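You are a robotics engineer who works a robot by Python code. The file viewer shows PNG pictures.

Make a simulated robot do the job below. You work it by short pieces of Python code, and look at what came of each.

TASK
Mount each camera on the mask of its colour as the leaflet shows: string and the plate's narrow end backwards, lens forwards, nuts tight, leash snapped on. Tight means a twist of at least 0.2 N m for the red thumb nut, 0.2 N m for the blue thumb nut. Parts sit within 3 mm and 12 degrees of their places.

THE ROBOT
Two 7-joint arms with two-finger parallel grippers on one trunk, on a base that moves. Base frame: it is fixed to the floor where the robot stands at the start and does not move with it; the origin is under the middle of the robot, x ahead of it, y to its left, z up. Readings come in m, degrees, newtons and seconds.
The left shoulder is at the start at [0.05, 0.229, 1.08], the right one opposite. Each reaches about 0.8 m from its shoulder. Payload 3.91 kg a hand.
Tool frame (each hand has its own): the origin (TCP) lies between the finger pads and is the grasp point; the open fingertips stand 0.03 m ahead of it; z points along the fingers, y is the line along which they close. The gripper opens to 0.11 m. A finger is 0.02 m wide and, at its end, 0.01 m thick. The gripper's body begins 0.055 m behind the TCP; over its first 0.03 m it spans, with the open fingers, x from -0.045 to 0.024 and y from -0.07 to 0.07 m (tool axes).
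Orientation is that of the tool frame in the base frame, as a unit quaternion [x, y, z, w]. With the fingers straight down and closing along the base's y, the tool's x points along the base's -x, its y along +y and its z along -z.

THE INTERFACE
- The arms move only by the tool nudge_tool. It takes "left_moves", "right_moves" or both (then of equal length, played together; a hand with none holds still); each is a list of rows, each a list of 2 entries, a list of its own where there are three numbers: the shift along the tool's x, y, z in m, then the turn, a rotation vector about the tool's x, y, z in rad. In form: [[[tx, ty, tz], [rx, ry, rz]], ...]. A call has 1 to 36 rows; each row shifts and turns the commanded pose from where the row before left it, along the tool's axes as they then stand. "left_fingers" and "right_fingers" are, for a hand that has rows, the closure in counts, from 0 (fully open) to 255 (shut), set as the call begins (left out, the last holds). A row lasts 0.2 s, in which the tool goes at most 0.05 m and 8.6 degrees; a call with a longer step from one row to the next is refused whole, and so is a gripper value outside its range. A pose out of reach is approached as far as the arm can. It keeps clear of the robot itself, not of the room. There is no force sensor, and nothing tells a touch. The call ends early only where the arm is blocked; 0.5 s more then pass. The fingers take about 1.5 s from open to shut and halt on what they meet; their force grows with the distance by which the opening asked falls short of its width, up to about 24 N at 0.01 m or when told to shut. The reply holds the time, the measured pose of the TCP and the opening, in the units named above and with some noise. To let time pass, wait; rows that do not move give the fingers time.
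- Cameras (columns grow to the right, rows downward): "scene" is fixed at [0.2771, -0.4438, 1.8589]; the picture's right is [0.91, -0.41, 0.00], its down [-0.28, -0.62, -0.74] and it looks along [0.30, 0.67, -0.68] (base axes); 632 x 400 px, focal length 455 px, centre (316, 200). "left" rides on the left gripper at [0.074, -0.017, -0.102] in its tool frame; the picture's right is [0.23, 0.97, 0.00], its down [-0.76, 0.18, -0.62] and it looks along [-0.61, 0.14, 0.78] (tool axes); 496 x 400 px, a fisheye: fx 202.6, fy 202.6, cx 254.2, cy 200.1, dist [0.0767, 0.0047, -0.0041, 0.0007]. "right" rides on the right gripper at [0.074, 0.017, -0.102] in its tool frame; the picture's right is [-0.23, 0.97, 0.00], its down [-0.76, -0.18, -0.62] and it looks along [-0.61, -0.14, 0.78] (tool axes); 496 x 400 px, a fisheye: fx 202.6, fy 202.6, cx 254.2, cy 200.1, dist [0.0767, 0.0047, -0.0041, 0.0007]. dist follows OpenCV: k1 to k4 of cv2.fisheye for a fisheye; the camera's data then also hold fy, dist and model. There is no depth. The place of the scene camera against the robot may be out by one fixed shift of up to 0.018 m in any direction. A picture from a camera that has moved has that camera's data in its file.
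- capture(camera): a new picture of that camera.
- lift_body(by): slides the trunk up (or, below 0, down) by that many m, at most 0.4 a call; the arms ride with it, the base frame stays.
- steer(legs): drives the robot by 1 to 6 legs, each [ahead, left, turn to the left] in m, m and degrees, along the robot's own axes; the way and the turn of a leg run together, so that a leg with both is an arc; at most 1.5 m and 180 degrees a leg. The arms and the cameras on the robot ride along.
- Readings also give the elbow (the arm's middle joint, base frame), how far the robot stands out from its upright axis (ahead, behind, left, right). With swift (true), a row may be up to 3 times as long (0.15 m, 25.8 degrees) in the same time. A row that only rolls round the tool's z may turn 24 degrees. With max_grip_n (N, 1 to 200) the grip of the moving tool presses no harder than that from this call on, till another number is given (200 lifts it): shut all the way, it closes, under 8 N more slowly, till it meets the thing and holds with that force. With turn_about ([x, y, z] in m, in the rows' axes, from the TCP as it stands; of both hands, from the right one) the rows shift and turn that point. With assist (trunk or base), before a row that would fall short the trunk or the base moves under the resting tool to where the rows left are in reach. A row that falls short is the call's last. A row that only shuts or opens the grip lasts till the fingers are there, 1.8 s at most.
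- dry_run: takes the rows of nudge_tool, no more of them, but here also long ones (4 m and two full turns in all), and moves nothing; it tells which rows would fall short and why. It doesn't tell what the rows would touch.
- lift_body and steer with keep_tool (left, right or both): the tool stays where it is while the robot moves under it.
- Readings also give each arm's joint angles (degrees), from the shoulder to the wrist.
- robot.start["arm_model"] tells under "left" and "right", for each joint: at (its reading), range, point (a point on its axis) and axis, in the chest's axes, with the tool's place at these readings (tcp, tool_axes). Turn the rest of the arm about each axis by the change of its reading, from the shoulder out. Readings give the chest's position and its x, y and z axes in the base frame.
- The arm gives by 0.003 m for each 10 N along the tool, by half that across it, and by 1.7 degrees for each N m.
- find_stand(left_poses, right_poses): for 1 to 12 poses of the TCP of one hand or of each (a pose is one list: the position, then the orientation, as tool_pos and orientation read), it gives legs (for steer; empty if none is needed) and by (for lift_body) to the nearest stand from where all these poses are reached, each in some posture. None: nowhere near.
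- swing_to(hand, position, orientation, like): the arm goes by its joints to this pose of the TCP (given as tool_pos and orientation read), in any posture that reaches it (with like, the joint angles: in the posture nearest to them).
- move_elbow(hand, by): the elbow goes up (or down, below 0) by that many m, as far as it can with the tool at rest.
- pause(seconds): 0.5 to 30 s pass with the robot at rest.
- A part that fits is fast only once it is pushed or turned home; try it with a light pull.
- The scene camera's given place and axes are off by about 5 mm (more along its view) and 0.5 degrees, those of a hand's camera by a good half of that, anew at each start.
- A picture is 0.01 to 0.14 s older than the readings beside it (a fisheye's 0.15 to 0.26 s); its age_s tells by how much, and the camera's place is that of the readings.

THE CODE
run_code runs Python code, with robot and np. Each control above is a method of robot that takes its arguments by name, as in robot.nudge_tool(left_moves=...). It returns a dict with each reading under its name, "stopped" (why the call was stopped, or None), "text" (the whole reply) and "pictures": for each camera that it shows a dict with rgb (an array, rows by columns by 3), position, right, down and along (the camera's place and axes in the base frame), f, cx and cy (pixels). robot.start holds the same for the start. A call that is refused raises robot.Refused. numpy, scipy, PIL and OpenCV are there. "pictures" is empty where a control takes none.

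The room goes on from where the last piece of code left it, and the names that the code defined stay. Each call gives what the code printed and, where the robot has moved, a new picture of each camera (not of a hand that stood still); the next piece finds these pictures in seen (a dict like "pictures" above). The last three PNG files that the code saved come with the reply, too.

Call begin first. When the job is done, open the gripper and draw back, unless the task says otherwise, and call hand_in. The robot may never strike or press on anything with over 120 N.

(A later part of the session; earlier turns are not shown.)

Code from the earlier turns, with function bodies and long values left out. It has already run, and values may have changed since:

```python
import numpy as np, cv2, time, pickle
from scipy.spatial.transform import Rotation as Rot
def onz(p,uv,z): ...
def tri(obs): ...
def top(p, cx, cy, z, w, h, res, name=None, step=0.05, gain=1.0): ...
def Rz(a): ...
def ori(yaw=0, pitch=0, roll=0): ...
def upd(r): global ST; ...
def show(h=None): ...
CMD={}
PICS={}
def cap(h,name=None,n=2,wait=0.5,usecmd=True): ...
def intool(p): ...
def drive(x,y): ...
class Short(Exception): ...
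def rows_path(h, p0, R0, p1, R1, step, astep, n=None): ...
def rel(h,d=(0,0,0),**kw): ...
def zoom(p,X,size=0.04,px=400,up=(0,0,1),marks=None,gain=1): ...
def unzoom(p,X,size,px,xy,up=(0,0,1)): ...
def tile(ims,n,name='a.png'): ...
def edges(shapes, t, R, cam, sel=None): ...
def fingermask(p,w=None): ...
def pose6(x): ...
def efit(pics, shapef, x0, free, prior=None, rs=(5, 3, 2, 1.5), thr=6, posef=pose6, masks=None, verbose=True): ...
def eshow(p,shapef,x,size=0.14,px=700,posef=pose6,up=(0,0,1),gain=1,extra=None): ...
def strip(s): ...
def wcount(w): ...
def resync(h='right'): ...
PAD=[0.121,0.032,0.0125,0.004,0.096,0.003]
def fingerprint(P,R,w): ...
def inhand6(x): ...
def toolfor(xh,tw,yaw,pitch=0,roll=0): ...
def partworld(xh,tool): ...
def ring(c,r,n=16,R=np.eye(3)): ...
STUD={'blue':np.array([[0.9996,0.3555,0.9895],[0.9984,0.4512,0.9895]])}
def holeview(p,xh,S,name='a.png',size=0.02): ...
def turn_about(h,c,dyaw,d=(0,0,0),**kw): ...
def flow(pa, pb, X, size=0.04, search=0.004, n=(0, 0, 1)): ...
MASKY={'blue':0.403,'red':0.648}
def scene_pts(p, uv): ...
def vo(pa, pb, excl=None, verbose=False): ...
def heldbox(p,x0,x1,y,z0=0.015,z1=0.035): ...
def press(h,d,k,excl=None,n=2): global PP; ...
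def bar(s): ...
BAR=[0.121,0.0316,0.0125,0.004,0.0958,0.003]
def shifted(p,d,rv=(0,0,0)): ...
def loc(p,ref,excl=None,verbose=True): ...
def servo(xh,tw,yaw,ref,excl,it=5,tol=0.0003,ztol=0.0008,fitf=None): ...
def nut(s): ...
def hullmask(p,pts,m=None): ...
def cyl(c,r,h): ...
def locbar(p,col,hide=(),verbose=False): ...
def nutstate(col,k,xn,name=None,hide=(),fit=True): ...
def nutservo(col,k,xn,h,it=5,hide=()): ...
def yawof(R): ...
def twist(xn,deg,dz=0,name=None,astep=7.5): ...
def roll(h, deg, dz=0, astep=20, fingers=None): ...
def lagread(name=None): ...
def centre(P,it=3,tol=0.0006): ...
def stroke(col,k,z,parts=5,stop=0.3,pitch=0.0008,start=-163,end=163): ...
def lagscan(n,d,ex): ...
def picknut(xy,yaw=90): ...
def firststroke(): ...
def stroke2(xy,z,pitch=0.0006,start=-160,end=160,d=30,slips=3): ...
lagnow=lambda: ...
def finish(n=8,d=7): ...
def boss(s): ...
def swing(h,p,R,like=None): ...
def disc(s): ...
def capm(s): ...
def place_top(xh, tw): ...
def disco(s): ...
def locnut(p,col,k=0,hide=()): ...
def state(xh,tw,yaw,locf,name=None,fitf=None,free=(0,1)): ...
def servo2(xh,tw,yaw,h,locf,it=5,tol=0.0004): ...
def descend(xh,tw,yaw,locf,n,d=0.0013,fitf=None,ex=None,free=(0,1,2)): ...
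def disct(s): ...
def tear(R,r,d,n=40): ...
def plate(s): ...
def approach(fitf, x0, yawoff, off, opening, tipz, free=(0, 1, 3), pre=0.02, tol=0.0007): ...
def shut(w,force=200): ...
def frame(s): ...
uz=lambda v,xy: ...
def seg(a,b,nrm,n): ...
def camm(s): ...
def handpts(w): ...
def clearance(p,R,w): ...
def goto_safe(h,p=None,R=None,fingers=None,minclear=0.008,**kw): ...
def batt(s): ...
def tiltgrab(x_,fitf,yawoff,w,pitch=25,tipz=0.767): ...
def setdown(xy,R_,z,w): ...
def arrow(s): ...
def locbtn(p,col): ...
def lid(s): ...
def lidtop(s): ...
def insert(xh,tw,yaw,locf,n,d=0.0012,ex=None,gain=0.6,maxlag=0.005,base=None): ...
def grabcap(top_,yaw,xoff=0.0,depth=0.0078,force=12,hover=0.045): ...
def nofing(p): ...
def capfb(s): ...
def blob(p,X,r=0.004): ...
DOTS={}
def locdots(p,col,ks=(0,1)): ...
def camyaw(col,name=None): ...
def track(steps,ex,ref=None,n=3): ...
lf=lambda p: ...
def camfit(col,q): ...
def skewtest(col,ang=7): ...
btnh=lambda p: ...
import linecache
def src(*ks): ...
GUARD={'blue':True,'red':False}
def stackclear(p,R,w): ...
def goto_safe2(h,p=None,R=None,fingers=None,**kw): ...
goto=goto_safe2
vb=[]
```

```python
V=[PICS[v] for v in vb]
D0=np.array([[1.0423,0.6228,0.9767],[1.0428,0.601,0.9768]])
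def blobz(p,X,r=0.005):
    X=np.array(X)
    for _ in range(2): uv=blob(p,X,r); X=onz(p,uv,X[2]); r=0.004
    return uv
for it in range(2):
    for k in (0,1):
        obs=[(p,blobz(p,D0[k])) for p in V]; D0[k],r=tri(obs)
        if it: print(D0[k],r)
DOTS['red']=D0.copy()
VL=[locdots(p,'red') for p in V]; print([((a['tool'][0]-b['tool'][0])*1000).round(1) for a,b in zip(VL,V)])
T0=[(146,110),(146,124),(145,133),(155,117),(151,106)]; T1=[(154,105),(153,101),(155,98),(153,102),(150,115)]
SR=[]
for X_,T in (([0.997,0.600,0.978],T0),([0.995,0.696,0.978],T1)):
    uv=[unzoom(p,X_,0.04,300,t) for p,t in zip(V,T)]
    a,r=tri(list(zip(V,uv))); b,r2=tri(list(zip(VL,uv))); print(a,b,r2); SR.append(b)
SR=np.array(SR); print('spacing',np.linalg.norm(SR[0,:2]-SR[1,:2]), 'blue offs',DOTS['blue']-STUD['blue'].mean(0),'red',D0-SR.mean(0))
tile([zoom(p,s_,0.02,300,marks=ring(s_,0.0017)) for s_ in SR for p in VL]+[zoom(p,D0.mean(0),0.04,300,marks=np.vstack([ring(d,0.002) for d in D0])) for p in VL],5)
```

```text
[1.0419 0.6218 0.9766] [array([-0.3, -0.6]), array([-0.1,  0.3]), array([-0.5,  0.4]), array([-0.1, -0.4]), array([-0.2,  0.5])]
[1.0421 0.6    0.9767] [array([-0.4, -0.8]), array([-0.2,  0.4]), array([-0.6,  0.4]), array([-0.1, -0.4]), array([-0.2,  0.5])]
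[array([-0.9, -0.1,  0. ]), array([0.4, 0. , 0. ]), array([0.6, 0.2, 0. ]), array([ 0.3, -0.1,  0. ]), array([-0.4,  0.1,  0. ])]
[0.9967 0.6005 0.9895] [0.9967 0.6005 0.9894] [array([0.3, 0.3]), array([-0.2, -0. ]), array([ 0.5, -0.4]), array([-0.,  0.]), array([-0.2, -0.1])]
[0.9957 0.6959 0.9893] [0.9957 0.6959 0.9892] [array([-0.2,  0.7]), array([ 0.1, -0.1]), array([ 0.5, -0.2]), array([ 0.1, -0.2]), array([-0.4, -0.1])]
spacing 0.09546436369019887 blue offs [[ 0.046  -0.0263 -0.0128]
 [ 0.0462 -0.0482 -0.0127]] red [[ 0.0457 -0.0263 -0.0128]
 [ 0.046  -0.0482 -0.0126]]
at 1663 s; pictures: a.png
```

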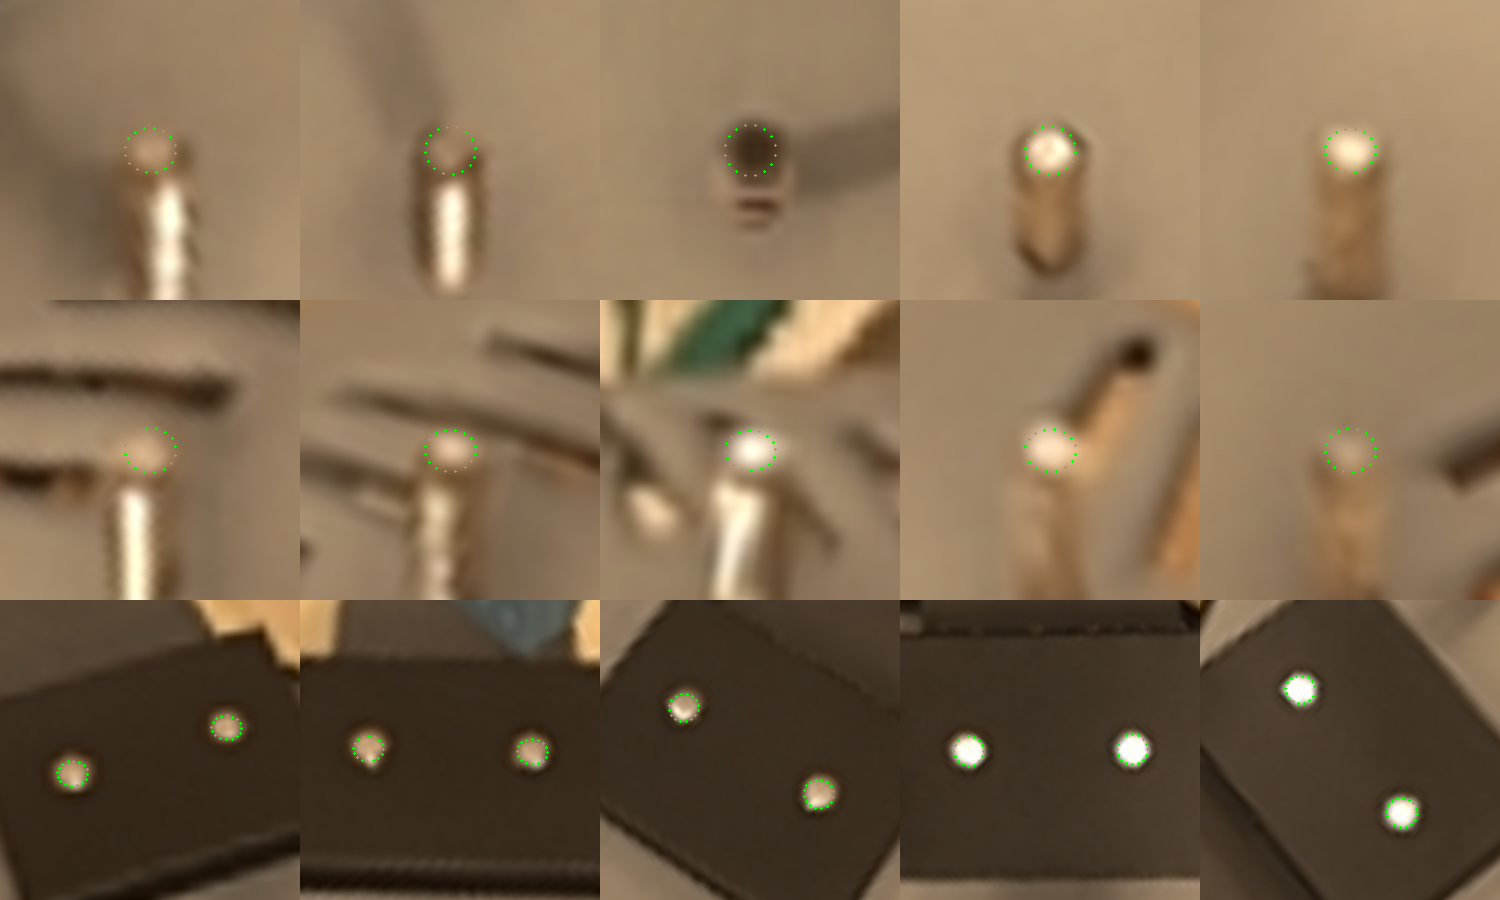

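```python
STUD['red']=np.array([[0.9966,0.6003,0.9895],[0.9955,0.6961,0.9895]]); S=STUD['red']; cS=S.mean(0); yawS=np.degrees(np.arctan2(*(S[0]-S[1])[[1,0]])); print(yawS)
lf=lambda p:locdots(p,'red')
goto('right',[0.99,0.648,1.08],ori(140,0),quiet=True); goto('right',[0.78,0.60,1.06],ori(91,0),quiet=True); goto('right',[0.745,0.50,0.92],ori(91,0)); show('right')
p0=cap('right','t0',3)
goto('right',[0.7476,0.40,0.86],ori(91,0),fingers=wcount(0.044)); show('right'); p1=cap('right','t1',3)
xp=efit([p0,p1],strip,[0.7476,0.3857,0.764,91,0,0]+PAD,[0,1,2,3],rs=(4,3,2,1.5)); print(PAD)
tile([top(p0,0.74,0.45,0.765,0.42,0.24,0.0004),eshow(p1,strip,xp,0.16,600)],2)
```

```text
-89.34214417658195
right at [0.744  0.4999 0.9206] ypr [90.8 -0.2  0. ] err [-1.  -0.1  0.6] [-0.2  0.  -0.2] w 0.1096
right p [0.744  0.4999 0.9206] ypr [90.8 -0.2  0. ] w 0.1096 q [61.6, 107.6, -89.1, 139.4, 74.9, -66.8, -10.1] elb [0.682 0.235 1.234]
right at [0.7506 0.401  0.8601] ypr [90.8  0.1 -0.1] err [3.  1.  0.1] [ 0.1 -0.1 -0.2] w 0.0434
right p [0.7506 0.401  0.8601] ypr [90.8  0.1 -0.1] w 0.0434 q [56.8, 116.8, -105.4, 129.7, 69.6, -46.3, -26.1] elb [0.642 0.215 1.265]
efit [0.7479 0.3861 0.7637] [91.65  0.    0.  ] [121.   32.   12.5   4.   96.    3. ] n [70, 111] med px 0.34
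[0.121, 0.032, 0.0125, 0.004, 0.096, 0.003]
at 1672 s; pictures: scene, right
```

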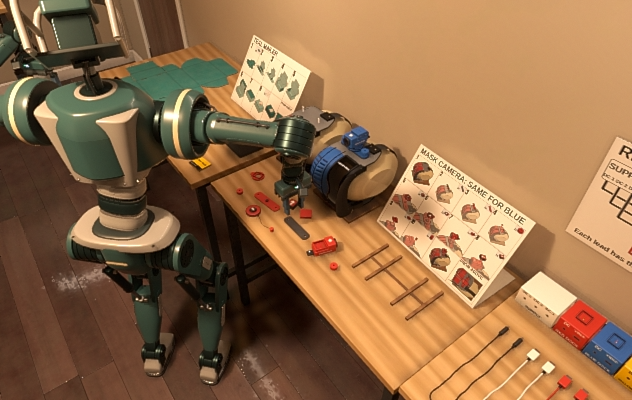

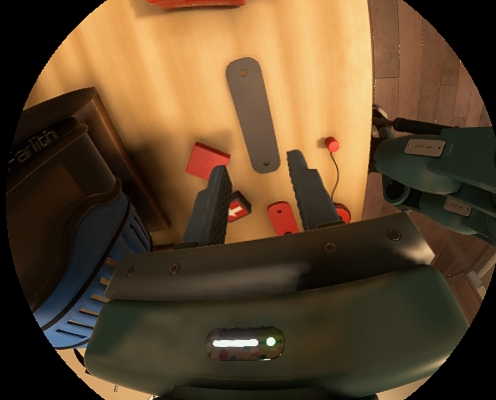

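```python
Pg=xp[:3]+Rz(xp[3])@np.array([-0.012,0,0]); 
print(Pg, ori(xp[3],0)[:,0])
top(p0,0.74,0.45,0.765,0.42,0.24,0.0004,'a.png')
tile([eshow(p1,strip,xp,0.16,700,extra=fingerprint(np.array([*(xp[:2]-0.012*ori(xp[3],0)[:2,0]),0.791]),ori(xp[3],0),0.044))],1,'b.png')
```

```text
[0.7483 0.3741 0.7637] [ 0.0287 -0.9996  0.    ]
at 1672 s; pictures: a.png, b.png
```

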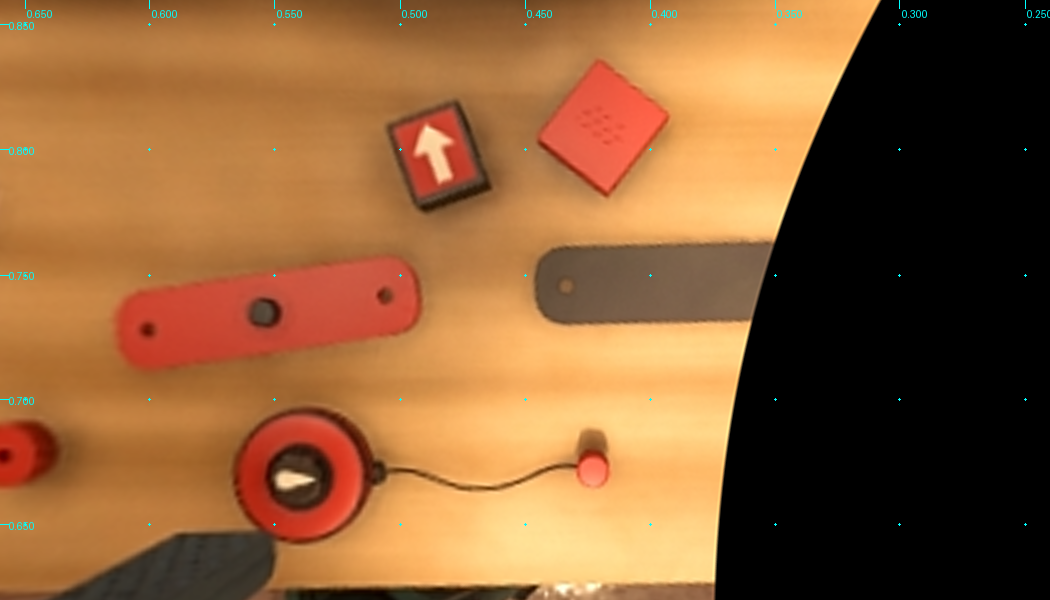

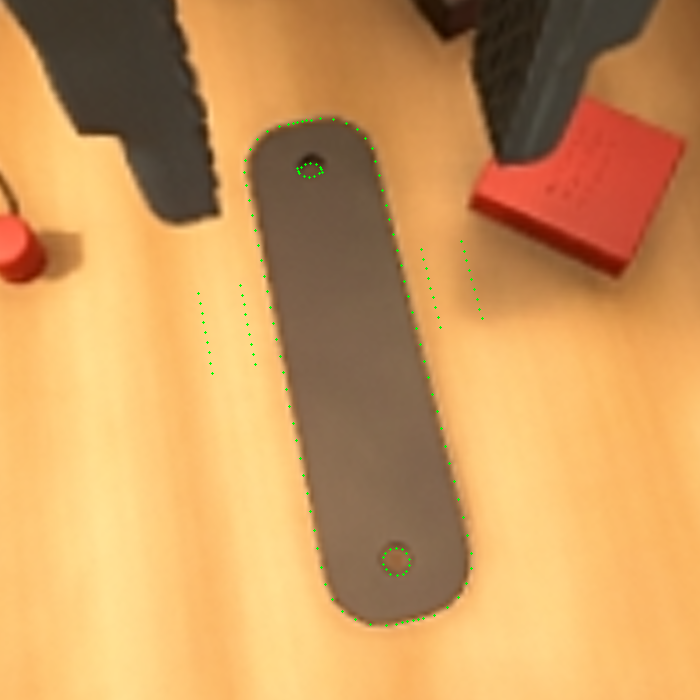

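```python
x0=np.array([xp[0],xp[1],0.764,xp[3]-180,0,0]+PAD)
xh,p=approach(strip,x0,180,(-0.012,0),0.044,0.7606,pre=0.015)
shut(0.032); rel('right',(0,0,0.03),step=0.008); p=cap('right','g2',4); t=intool(p); print(xh[:6])
xh=efit([t],strip,xh,range(6),posef=inhand6,prior={5:2},rs=(3,2,1.5))
tile([eshow(t,strip,xh,0.16,700,posef=inhand6,up=(0,0,-1))],1)
```

```text
right at [0.7488 0.4004 0.8203] ypr [91.3 -0.   0. ] err [ 1.2  2.3 -0.3] [ 0.   0.  -0.3] w 0.0434
efit [0.7477 0.3857 0.764 ] [-88.74   0.     0.  ] [121.   32.   12.5   4.   96.    3. ] n [108] med px 0.26
grip point - tcp [ 0.18  0.99 -4.49] yaw err -0.2
grip point - tcp [-0.13  0.64 -1.68] yaw err -0.1
grip point - tcp [ 0.39 -0.09  1.16] yaw err -0.2
grip point - tcp [ 0.42 -0.08  1.16] yaw err -0.2
opening 0.0309
right at [0.7474 0.3978 0.8199] ypr [91.3  0.1 -0.1] err [-0.4 -1.2 -0.3] [ 0.1 -0.1  0.1] w 0.0309
[ 0.0121 -0.0003  0.0254 -0.1959  0.      0.    ]
efit [ 0.012  -0.      0.0263] [ 0.27 -0.1  -0.53] [121.   32.   12.5   4.   96.    3. ] n [84] med px 0.17
at 1684 s; pictures: scene, right, a.png
```

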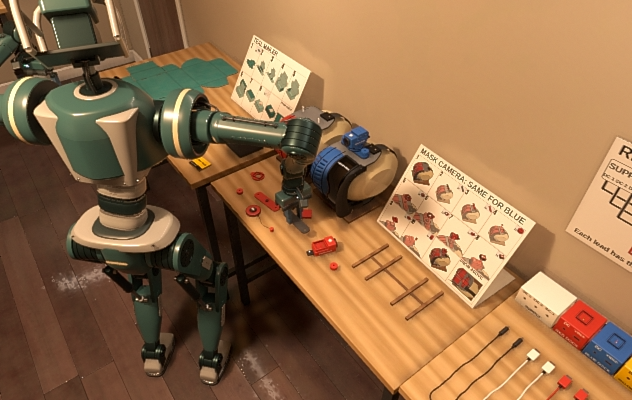

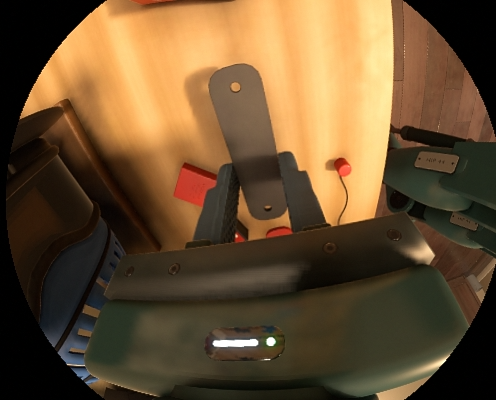

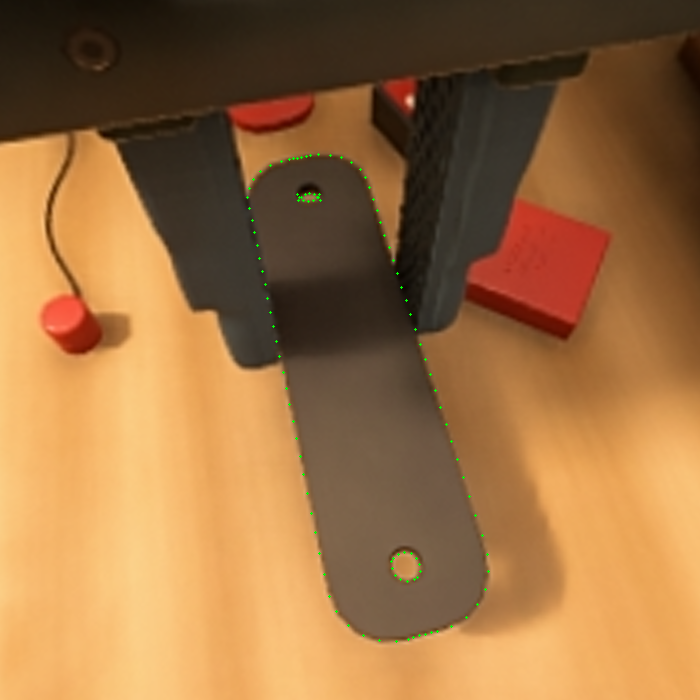

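```python
xh=np.array([0.012,0.0,0.0261,0.25,-0.1,0.0]+PAD)
goto('right',[0.745,0.45,0.93],ori(91,0),quiet=True); goto('right',[0.78,0.62,1.07],ori(91,0),quiet=True)
P_,R_=toolfor(xh,cS+[0,0,0.04],yawS); goto('right',P_,R_); resync(); show('right')
P_,R_=toolfor(xh,cS+[0,0,0.009],yawS); goto('right',P_,R_,step=0.008)
p=cap('right','h1',3); x_=efit([intool(p)],strip,xh,range(6),posef=inhand6,prior={5:2},rs=(2,1.5))
def servo3(xh,tw,yaw,locf,it=6,tol=0.0003,ztol=0.0008):
    for i in range(it):
        q=locf(cap('right',None,2,usecmd=False)); t,R=partworld(xh,q['tool']); e=np.asarray(tw)-t
        dy=(yaw-np.degrees(np.arctan2(R[1,0],R[0,0]))+180)%360-180
        print('servo err mm',(e*1000).round(2),'yaw %.2f'%dy)
        if (np.linalg.norm(e[:2])<tol and abs(e[2])<ztol and abs(dy)<0.3) or i==it-1: break
        turn_about('right',CMD['right'][0]+(t-q['tool'][0]),dy if abs(dy)>0.15 else 0,e*(1 if np.linalg.norm(e)>0.0012 else 0.7),quiet=True,n=2)
    return q
q=servo3(xh,cS+[0,0,0.006],yawS,lf); holeview(q,xh,S)
```

```text
right at [0.9951 0.6597 1.0563] ypr [90.8 -0.  -0.2] err [-0.9 -0.5  0.7] [-0.1 -0.2  0.4] w 0.0309
right p [0.995  0.6597 1.0561] ypr [90.8 -0.1 -0.1] w 0.0309 q [79.4, 60.7, -65.0, 73.5, 80.4, -103.5, -34.7] elb [0.815 0.432 1.178]
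right at [0.9953 0.6593 1.0236] ypr [90.4 -0.   0. ] err [-0.7 -0.8 -1. ] [-0.1 -0.  -0. ] w 0.0309
efit [0.0121 0.0001 0.0271] [ 0.34  0.96 -1.11] [121.   32.   12.5   4.   96.    3. ] n [83] med px 0.21
servo err mm [ 0.99  0.06 -2.52] yaw -0.01
servo err mm [ 0.48  0.09 -0.81] yaw -0.02
servo err mm [-0.81  0.6   1.09] yaw -0.00
servo err mm [ 0.24  0.06 -0.45] yaw 0.08
hole bottom - stud tip (mm) [-0.3  -0.16  2.49]
hole bottom - stud tip (mm) [-0.17  0.03  2.4 ]
at 1696 s; pictures: scene, right, a.png
```

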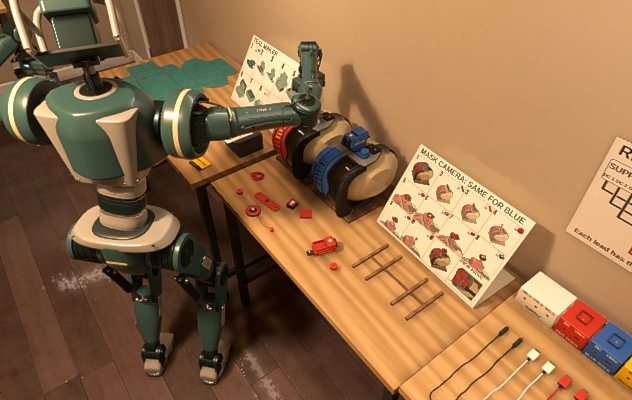

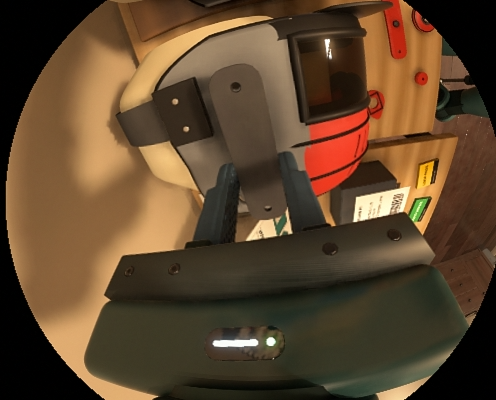

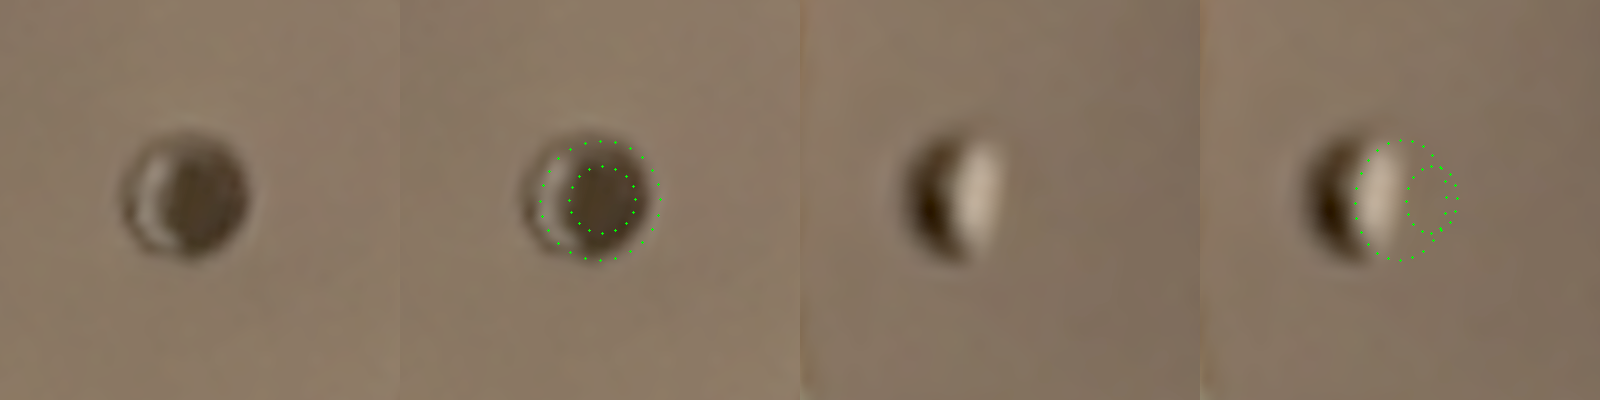

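```python
rel('right',(0.0001,0,-0.0055),n=5)
p=cap('right','h3r',3,usecmd=False); q=lf(p); holeview(q,xh,S)
x_=efit([intool(p)],strip,xh,range(6),posef=inhand6,prior={5:2},rs=(3,2,1.5))
```

```text
right at [0.9966 0.661  1.0164] ypr [90.4 -0.1 -0.1] err [ 0.   0.1 -0.7] [-0.2 -0.1 -0. ] w 0.0309
hole bottom - stud tip (mm) [-0.34  0.51 -2.66]
hole bottom - stud tip (mm) [-0.3   0.71 -2.83]
efit [0.012  0.0001 0.0273] [ 0.32  1.01 -0.17] [121.   32.   12.5   4.   96.    3. ] n [84] med px 0.18
at 1698 s; pictures: scene, right, a.png
```

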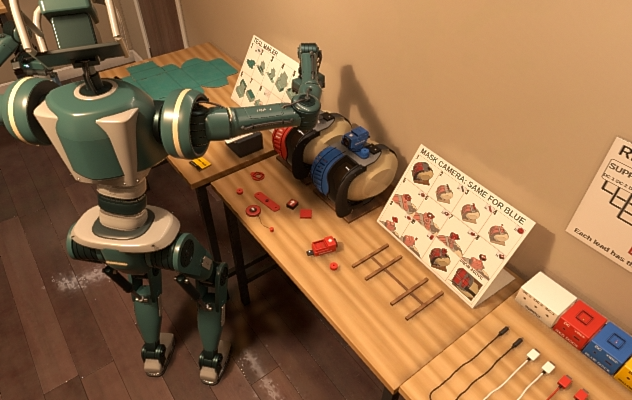

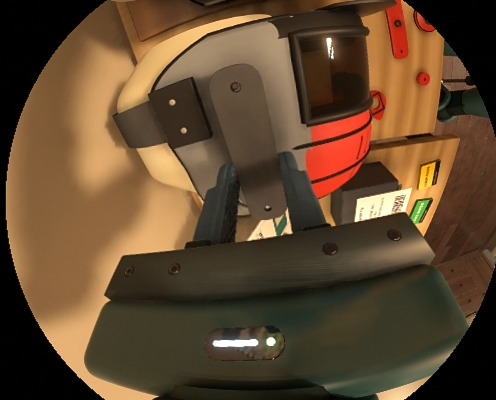

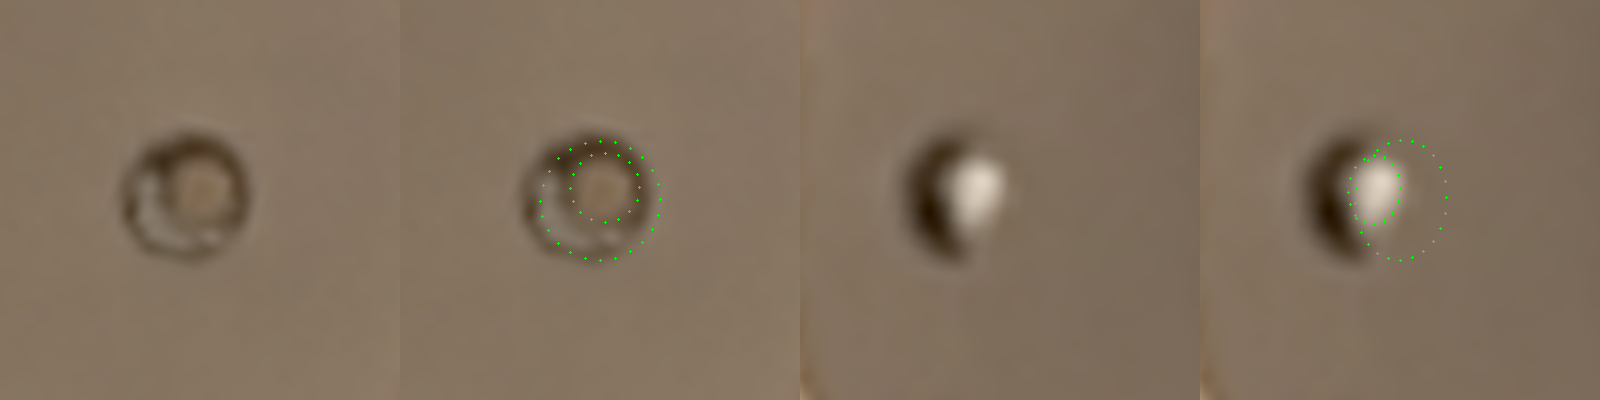

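```python
rel('right',(0.0002,-0.0004,-0.008),n=6,quiet=True)
p=cap('right',None,2,usecmd=False); q=lf(p); x_=efit([intool(p)],strip,xh,range(6),posef=inhand6,prior={5:2},rs=(3,2,1.5)); print(partworld(xh,q['tool'])[0])
rel('right',(0,0,-0.007),n=6,quiet=True)
p=cap('right',None,2,usecmd=False); q=lf(p); x_=efit([intool(p)],strip,xh,range(6),posef=inhand6,prior={5:2},rs=(3,2,1.5)); print(partworld(xh,q['tool'])[0])
ex=heldbox(p,-0.05,0.078,0.02)
ref,p=track([-0.0015]*4,ex); q=lf(p); x_=efit([intool(p)],strip,xh,range(6),posef=inhand6,prior={5:2},rs=(3,2,1.5)); print(partworld(xh,q['tool'])[0])
```

```text
efit [0.012  0.     0.0273] [ 0.15  1.08 -0.28] [121.   32.   12.5   4.   96.    3. ] n [80] med px 0.18
[0.9965 0.6482 0.9831]
efit [ 0.0121 -0.0001  0.0277] [ 0.03  1.33 -0.25] [121.   32.   12.5   4.   96.    3. ] n [79] med px 0.21
[0.9952 0.648  0.9758]
cmd [ 0.   0.  -1.5] moved [-0.1   0.07 -1.31] turn [-0.16 -0.14 -0.  ] read-cmd [-1.8 -0.2 -0.5] w 0.0309
cmd [ 0.  0. -3.] moved [ 0.24  0.17 -2.69] turn [-0.17  0.31  0.02] read-cmd [-1.1 -0.6 -0.2] w 0.0309
cmd [ 0.   0.  -4.5] moved [ 0.48  0.87 -3.32] turn [-0.17  0.08  0.06] read-cmd [-0.6 -0.6 -1. ] w 0.0309
cmd [ 0.  0. -6.] moved [ 0.44  0.86 -3.33] turn [-0.15  0.06  0.07] read-cmd [-0.6 -0.6  0.5] w 0.0309
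efit [ 0.0121 -0.0001  0.026 ] [ 0.13 -0.05 -0.01] [121.   32.   12.5   4.   96.    3. ] n [73] med px 0.17
[0.9968 0.6492 0.9706]
at 1707 s; pictures: scene, right
```

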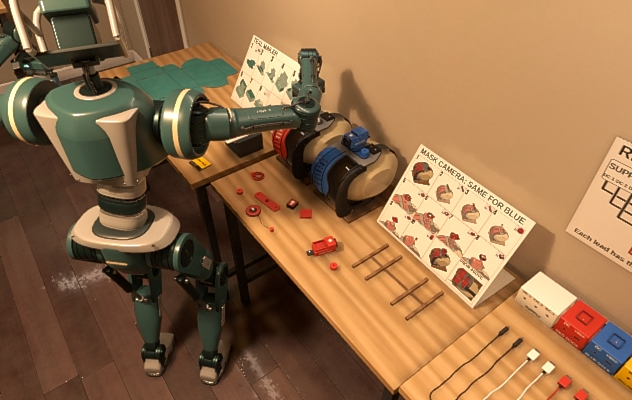

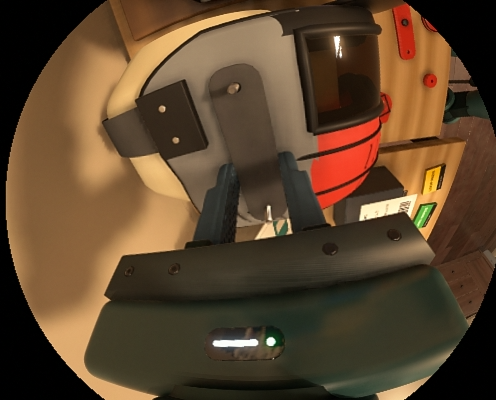

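```python
ref,p=track([-0.002,-0.002,0.002,0.002,0.0015,0.0015,0.0015],ex); x_=efit([intool(p)],strip,xh,range(6),posef=inhand6,prior={5:2},rs=(3,2,1.5))
```

```text
Traceback (most recent call last):
  File "code182", line 1, in <module>
    ref,p=track([-0.002,-0.002,0.002,0.002,0.0015,0.0015,0.0015],ex); x_=efit([intool(p)],strip,xh,range(6),posef=inhand6,prior={5:2},rs=(3,2,1.5))
          ~~~~~^^^^^^^^^^^^^^^^^^^^^^^^^^^^^^^^^^^^^^^^^^^^^^^^^^^^^
  File "code149", line 4, in track
    rel('right',(0,0,d) if np.isscalar(d) else d,n=2,quiet=True,tol=0.02); p=cap('right',None,n,usecmd=False); dp,da=vo(ref,p,ex)
    ~~~^^^^^^^^^^^^^^^^^^^^^^^^^^^^^^^^^^^^^^^^^^^^^^^^^^^^^^^^^^^^^^^^^^
  File "code174", line 16, in goto_safe2
    return goto_safe(h,p,R,fingers,**kw)
Short: not moved: clearance to a mask -0.002
at 1707 s; pictures: scene
```

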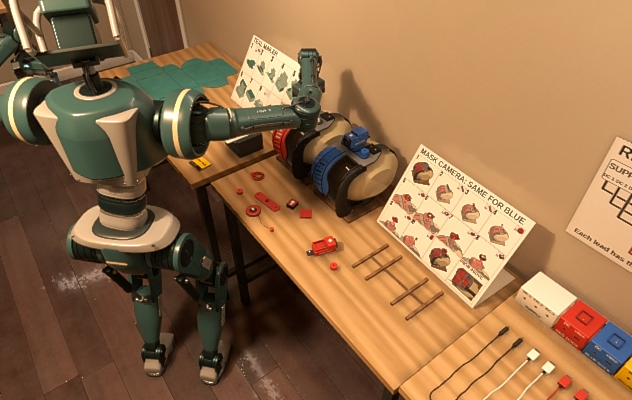

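```python
goto('right',fingers=wcount(0.044),hold=4,quiet=True); rel('right',(0,0,0.012),step=0.006,quiet=True)
goto('right',[cS[0],cS[1],1.01],fingers=255,hold=5,quiet=True,max_grip_n=20)
p=cap('right',None,2,usecmd=False); ex=heldbox(p,-0.012,0.012,0.012)
goto('right',[cS[0],cS[1],1.003],step=0.004,quiet=True)
ref,p=track([-0.002]*3,ex)
rel('right',(0,0,0.045),step=0.01,quiet=True,tol=0.02); goto('right',fingers=wcount(0.08),hold=4,quiet=True,max_grip_n=200); resync()
pa=lf(cap('right',None,3)); goto('right',[0.985,0.635,1.04],ori(0,10),quiet=True); pb=lf(cap('right',None,3))
x_=efit([pa,pb],strip,[*cS[:2],0.9715,90.7,0,0]+PAD,range(6),rs=(4,3,2,1.5))
tile([eshow(q,strip,x_,0.15,600) for q in (pa,pb)],2)
```

```text
cmd [ 0.  0. -2.] moved [ 0.01  0.03 -0.46] turn [ 0.02 -0.04 -0.02] read-cmd [-0.7 -0.6  0.2] w 0.0002
cmd [ 0.  0. -4.] moved [-0.02  0.01 -0.48] turn [ 0.03 -0.11 -0.03] read-cmd [-0.8 -0.5  2.2] w 0.0002
cmd [ 0.  0. -6.] moved [-0.15  0.02 -0.54] turn [ 0.02 -0.31 -0.04] read-cmd [-1.5 -0.3  4.3] w 0.0002
efit [0.9958 0.6487 0.972 ] [90.64 -0.22  2.03] [121.   32.   12.5   4.   96.    3. ] n [103, 93] med px 0.17
at 1725 s; pictures: scene, right, a.png
```

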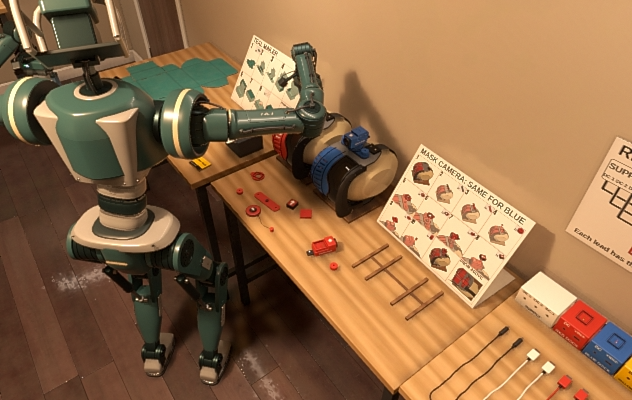

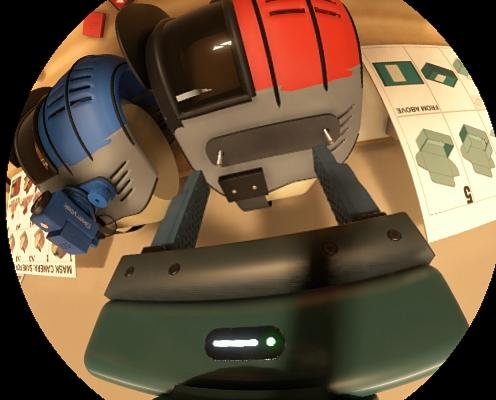

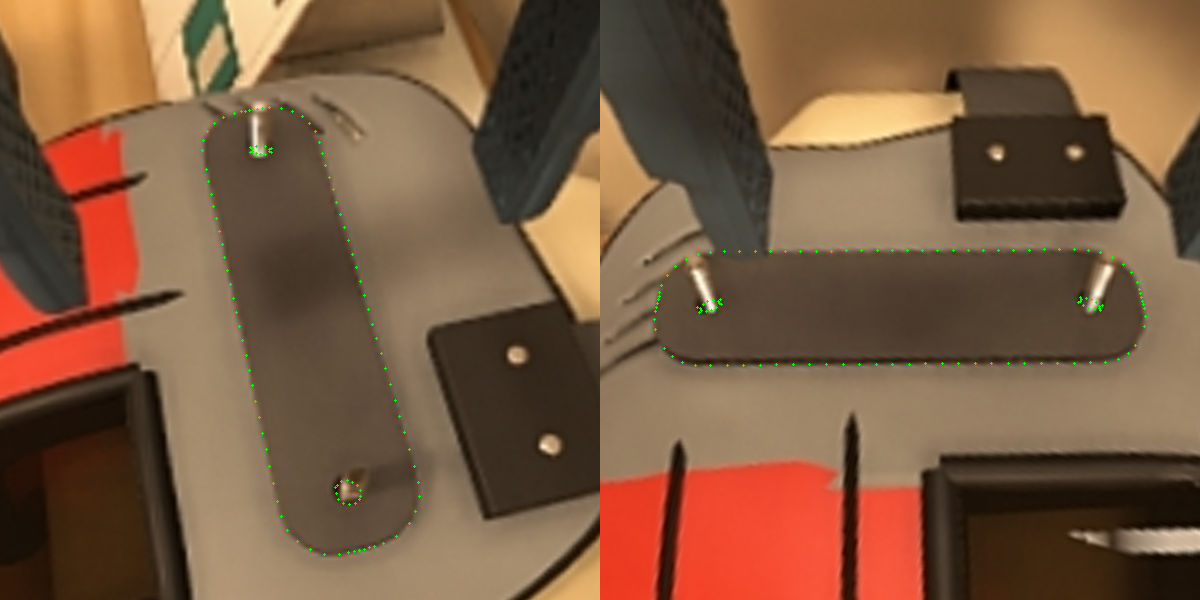

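```python
goto('right',[0.95,0.635,1.07],ori(50,0),quiet=True); goto('right',[0.78,0.60,1.06],ori(95,0),quiet=True); goto('right',[0.74,0.565,0.90],ori(98,0),fingers=wcount(0.044)); show('right')
p=cap('right',None,3)
xb=efit([PICS['t0'],p],bar,[0.7353,0.5529,0.764,98.3-180,0,0]+BAR,[0,1,3],rs=(4,3,2,1.5))
xh,p=approach(bar,xb,180,(-0.012,0),0.044,0.7604,pre=0.015)
tile([eshow(p,bar,xb,0.16,600)],1)
```

```text
right at [0.7391 0.5633 0.9   ] ypr [98.1 -0.   0. ] err [-0.9 -1.7  0. ] [0.  0.  0.1] w 0.0434
right p [0.7391 0.5633 0.9   ] ypr [98.1 -0.   0. ] w 0.0434 q [46.6, 91.3, -75.4, 136.2, 69.0, -69.9, -3.6] elb [0.743 0.28  1.2  ]
efit [0.7355 0.5545 0.764 ] [-82.13   0.     0.  ] [121.   31.6  12.5   4.   95.8   3. ] n [111, 112] med px 0.34
right at [0.736  0.5642 0.8213] ypr [98.1 -0.   0. ] err [ 2.1 -2.2  0.9] [0.  0.  0.2] w 0.0434
efit [0.7353 0.5547 0.764 ] [-82.03   0.     0.  ] [121.   31.6  12.5   4.   95.8   3. ] n [112] med px 0.20
grip point - tcp [ 0.93  0.41 -3.13] yaw err -0.1
grip point - tcp [ 0.31 -0.05 -1.14] yaw err 0.1
grip point - tcp [ 0.46 -0.04 -1.16] yaw err -0.0
grip point - tcp [ 0.47 -0.04 -1.16] yaw err -0.0
at 1738 s; pictures: scene, right, a.png
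```

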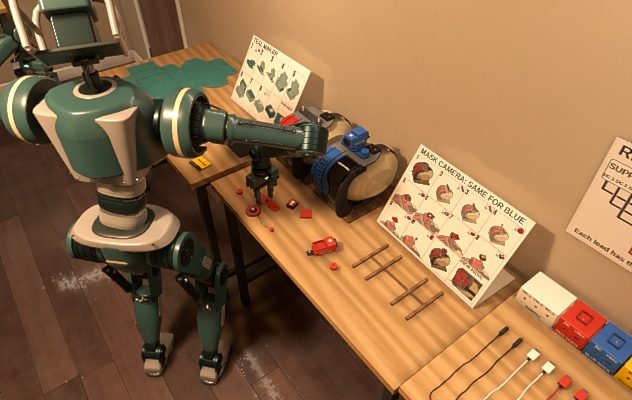

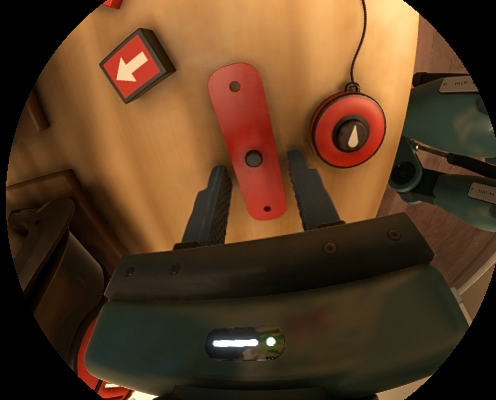

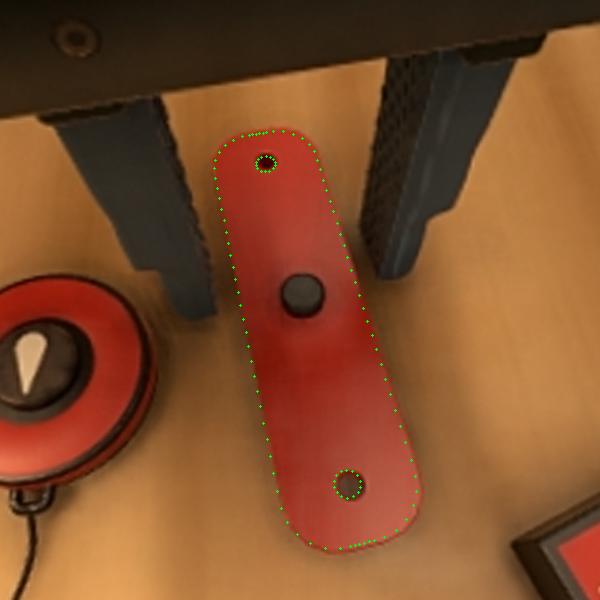

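```python
rel('right',(0,0,0.0014),quiet=True,n=2)
shut(0.032); rel('right',(0,0,0.03),step=0.008); p=cap('right','g2',4); t=intool(p); print(xh[:6])
xh=efit([t],bar,[0.012,0,0.026,0,0,0]+BAR,range(6),posef=inhand6,prior={5:2},rs=(3,2,1.5))
tile([eshow(t,bar,xh,0.16,600,posef=inhand6,up=(0,0,-1))],1)
```

```text
opening 0.0309
right at [0.7342 0.5662 0.8182] ypr [98.1 -0.2  0. ] err [-0.8 -0.7 -3.2] [-0.2  0.   0.1] w 0.0309
[ 0.0121 -0.0004  0.0276 -0.047   0.      0.    ]
efit [0.0129 0.     0.0252] [-0.2  -0.33  0.16] [121.   31.6  12.5   4.   95.8   3. ] n [87] med px 0.21
at 1744 s; pictures: scene, right, a.png
```

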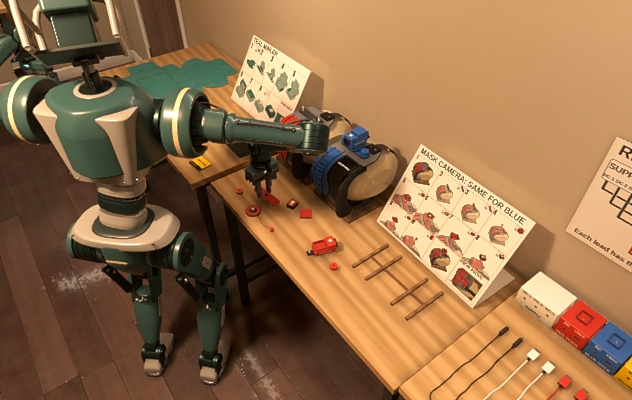

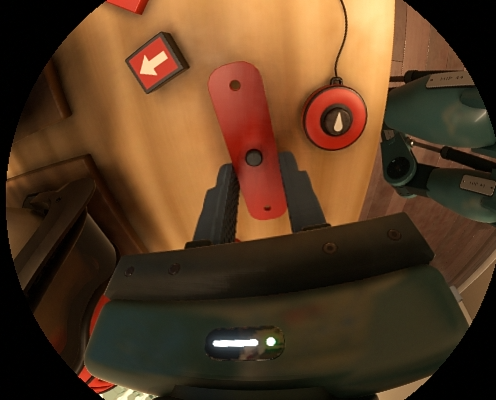

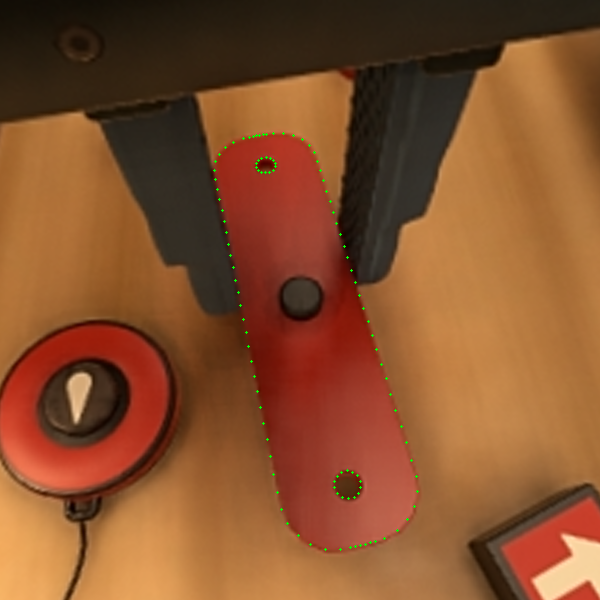

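```python
xh=np.array([0.0127,0.0,0.0257,-0.2,0.0,0.0]+BAR)
goto('right',[0.745,0.58,0.93],ori(95,0),quiet=True); goto('right',[0.78,0.62,1.07],ori(91,0),quiet=True)
P_,R_=toolfor(xh,cS+[0,0,0.04],yawS); goto('right',P_,R_); resync()
P_,R_=toolfor(xh,cS+[0,0,0.009],yawS); goto('right',P_,R_,step=0.008)
p=cap('right','h1',3); x_=efit([intool(p)],bar,xh,range(6),posef=inhand6,prior={5:2},rs=(2,1.5))
q=servo3(xh,cS+[0,0,0.006],yawS,lf); holeview(q,xh,S)
```

```text
right at [0.9955 0.6579 1.0537] ypr [90.9  0.2 -0. ] err [-0.3 -3.  -1.5] [ 0.2 -0.   0.1] w 0.0309
right at [0.9981 0.6613 1.022 ] ypr [90.8  0.1  0.1] err [ 2.2  0.4 -2.2] [ 0.1  0.1 -0.1] w 0.0309
efit [0.0131 0.0001 0.0248] [-0.19 -0.45  0.24] [121.   31.6  12.5   4.   95.8   3. ] n [86] med px 0.14
servo err mm [-2.36 -1.37 -1.92] yaw -0.00
servo err mm [ 0.63 -0.43  0.57] yaw -0.08
servo err mm [-0.22 -0.07 -0.55] yaw -0.01
hole bottom - stud tip (mm) [0.22 0.08 2.44]
hole bottom - stud tip (mm) [0.21 0.08 2.66]
at 1754 s; pictures: scene, right, a.png
```

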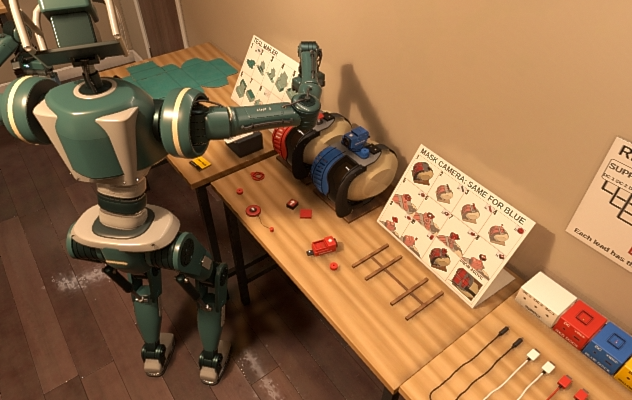

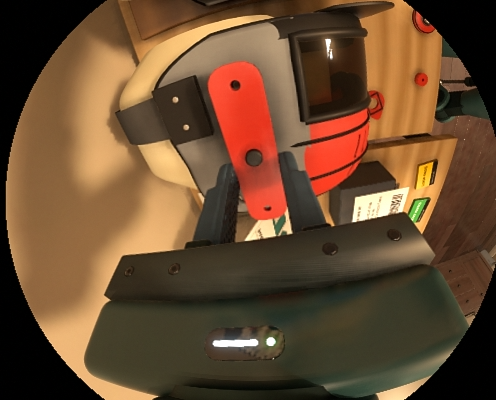

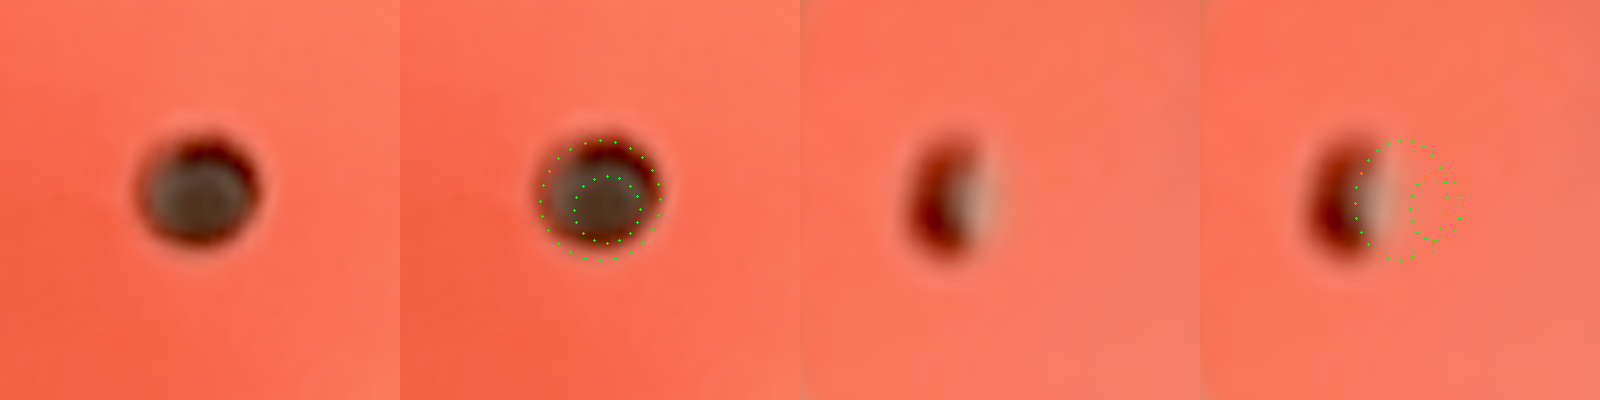

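```python
rel('right',(-0.0001,0,-0.0055),n=5)
p=cap('right',None,3,usecmd=False); q=lf(p); holeview(q,xh,S)
x_=efit([intool(p)],bar,xh,range(6),posef=inhand6,prior={5:2},rs=(3,2,1.5))
```

```text
right at [0.9957 0.6617 1.017 ] ypr [90.8  0.2 -0. ] err [ 1.9  2.4 -0.2] [ 0.2 -0.  -0.1] w 0.0309
hole bottom - stud tip (mm) [-0.43 -0.28 -2.7 ]
hole bottom - stud tip (mm) [-0.54 -0.29 -2.43]
efit [0.0131 0.0001 0.0248] [-0.24 -0.48  0.37] [121.   31.6  12.5   4.   95.8   3. ] n [87] med px 0.12
at 1756 s; pictures: scene, right, a.png
```

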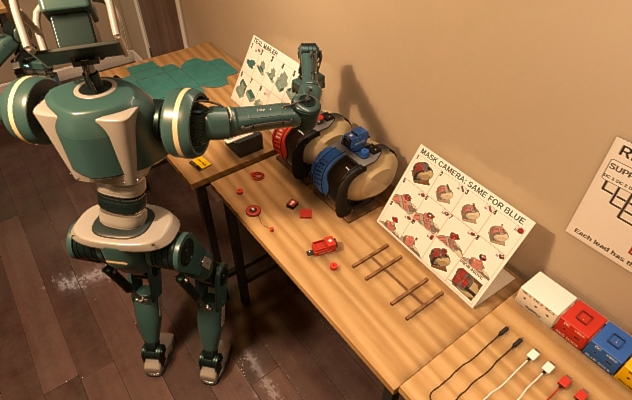

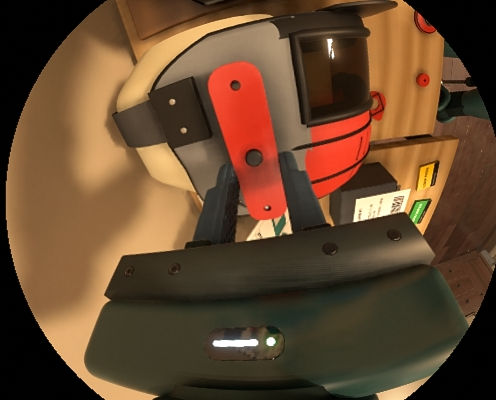

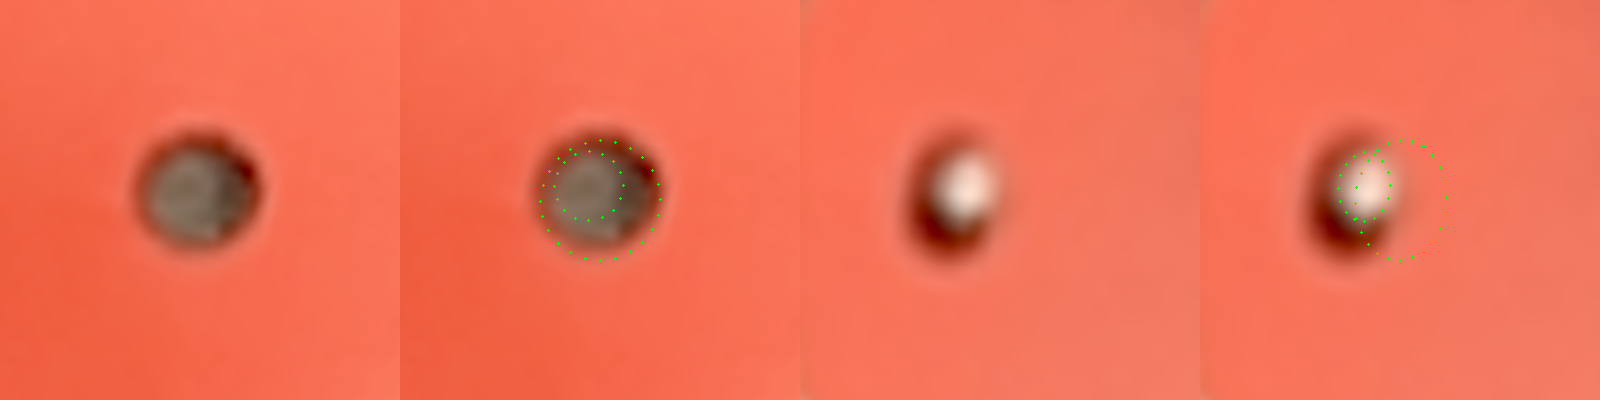

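```python
rel('right',(0.0002,0.0002,-0.012),n=9,quiet=True)
p=cap('right',None,2,usecmd=False); q=lf(p); x_=efit([intool(p)],bar,xh,range(6),posef=inhand6,prior={5:2},rs=(3,2,1.5)); print(partworld(xh,q['tool'])[0],CMD['right'][0])
ex=heldbox(p,-0.05,0.078,0.02)
ref,p=track([-0.002]*3,ex); q=lf(p); print(partworld(xh,q['tool'])[0],CMD['right'][0])
x_=efit([intool(p)],bar,xh,range(6),posef=inhand6,prior={5:2},rs=(3,2,1.5))
```

```text
efit [0.0132 0.0002 0.0247] [-0.05 -0.18  0.22] [121.   31.6  12.5   4.   95.8   3. ] n [76] med px 0.11
[0.9959 0.6481 0.9788] [0.994  0.6594 1.0052]
cmd [ 0.  0. -2.] moved [-0.22 -0.01 -1.45] turn [-0.01 -0.17 -0.06] read-cmd [1.  0.5 0.7] w 0.0309
cmd [ 0.  0. -4.] moved [-0.17  0.05 -3.  ] turn [-0.16 -0.15 -0.04] read-cmd [1.3 1.  1.1] w 0.0309
cmd [ 0.  0. -6.] moved [-0.27  0.08 -3.16] turn [-0.24 -0.24 -0.04] read-cmd [1.1 1.3 2.1] w 0.0309
[0.9959 0.6481 0.9756] [0.994  0.6594 0.9992]
efit [0.0131 0.0001 0.0248] [-0.02  0.05 -0.03] [121.   31.6  12.5   4.   95.8   3. ] n [76] med px 0.11
at 1762 s; pictures: scene, right
```

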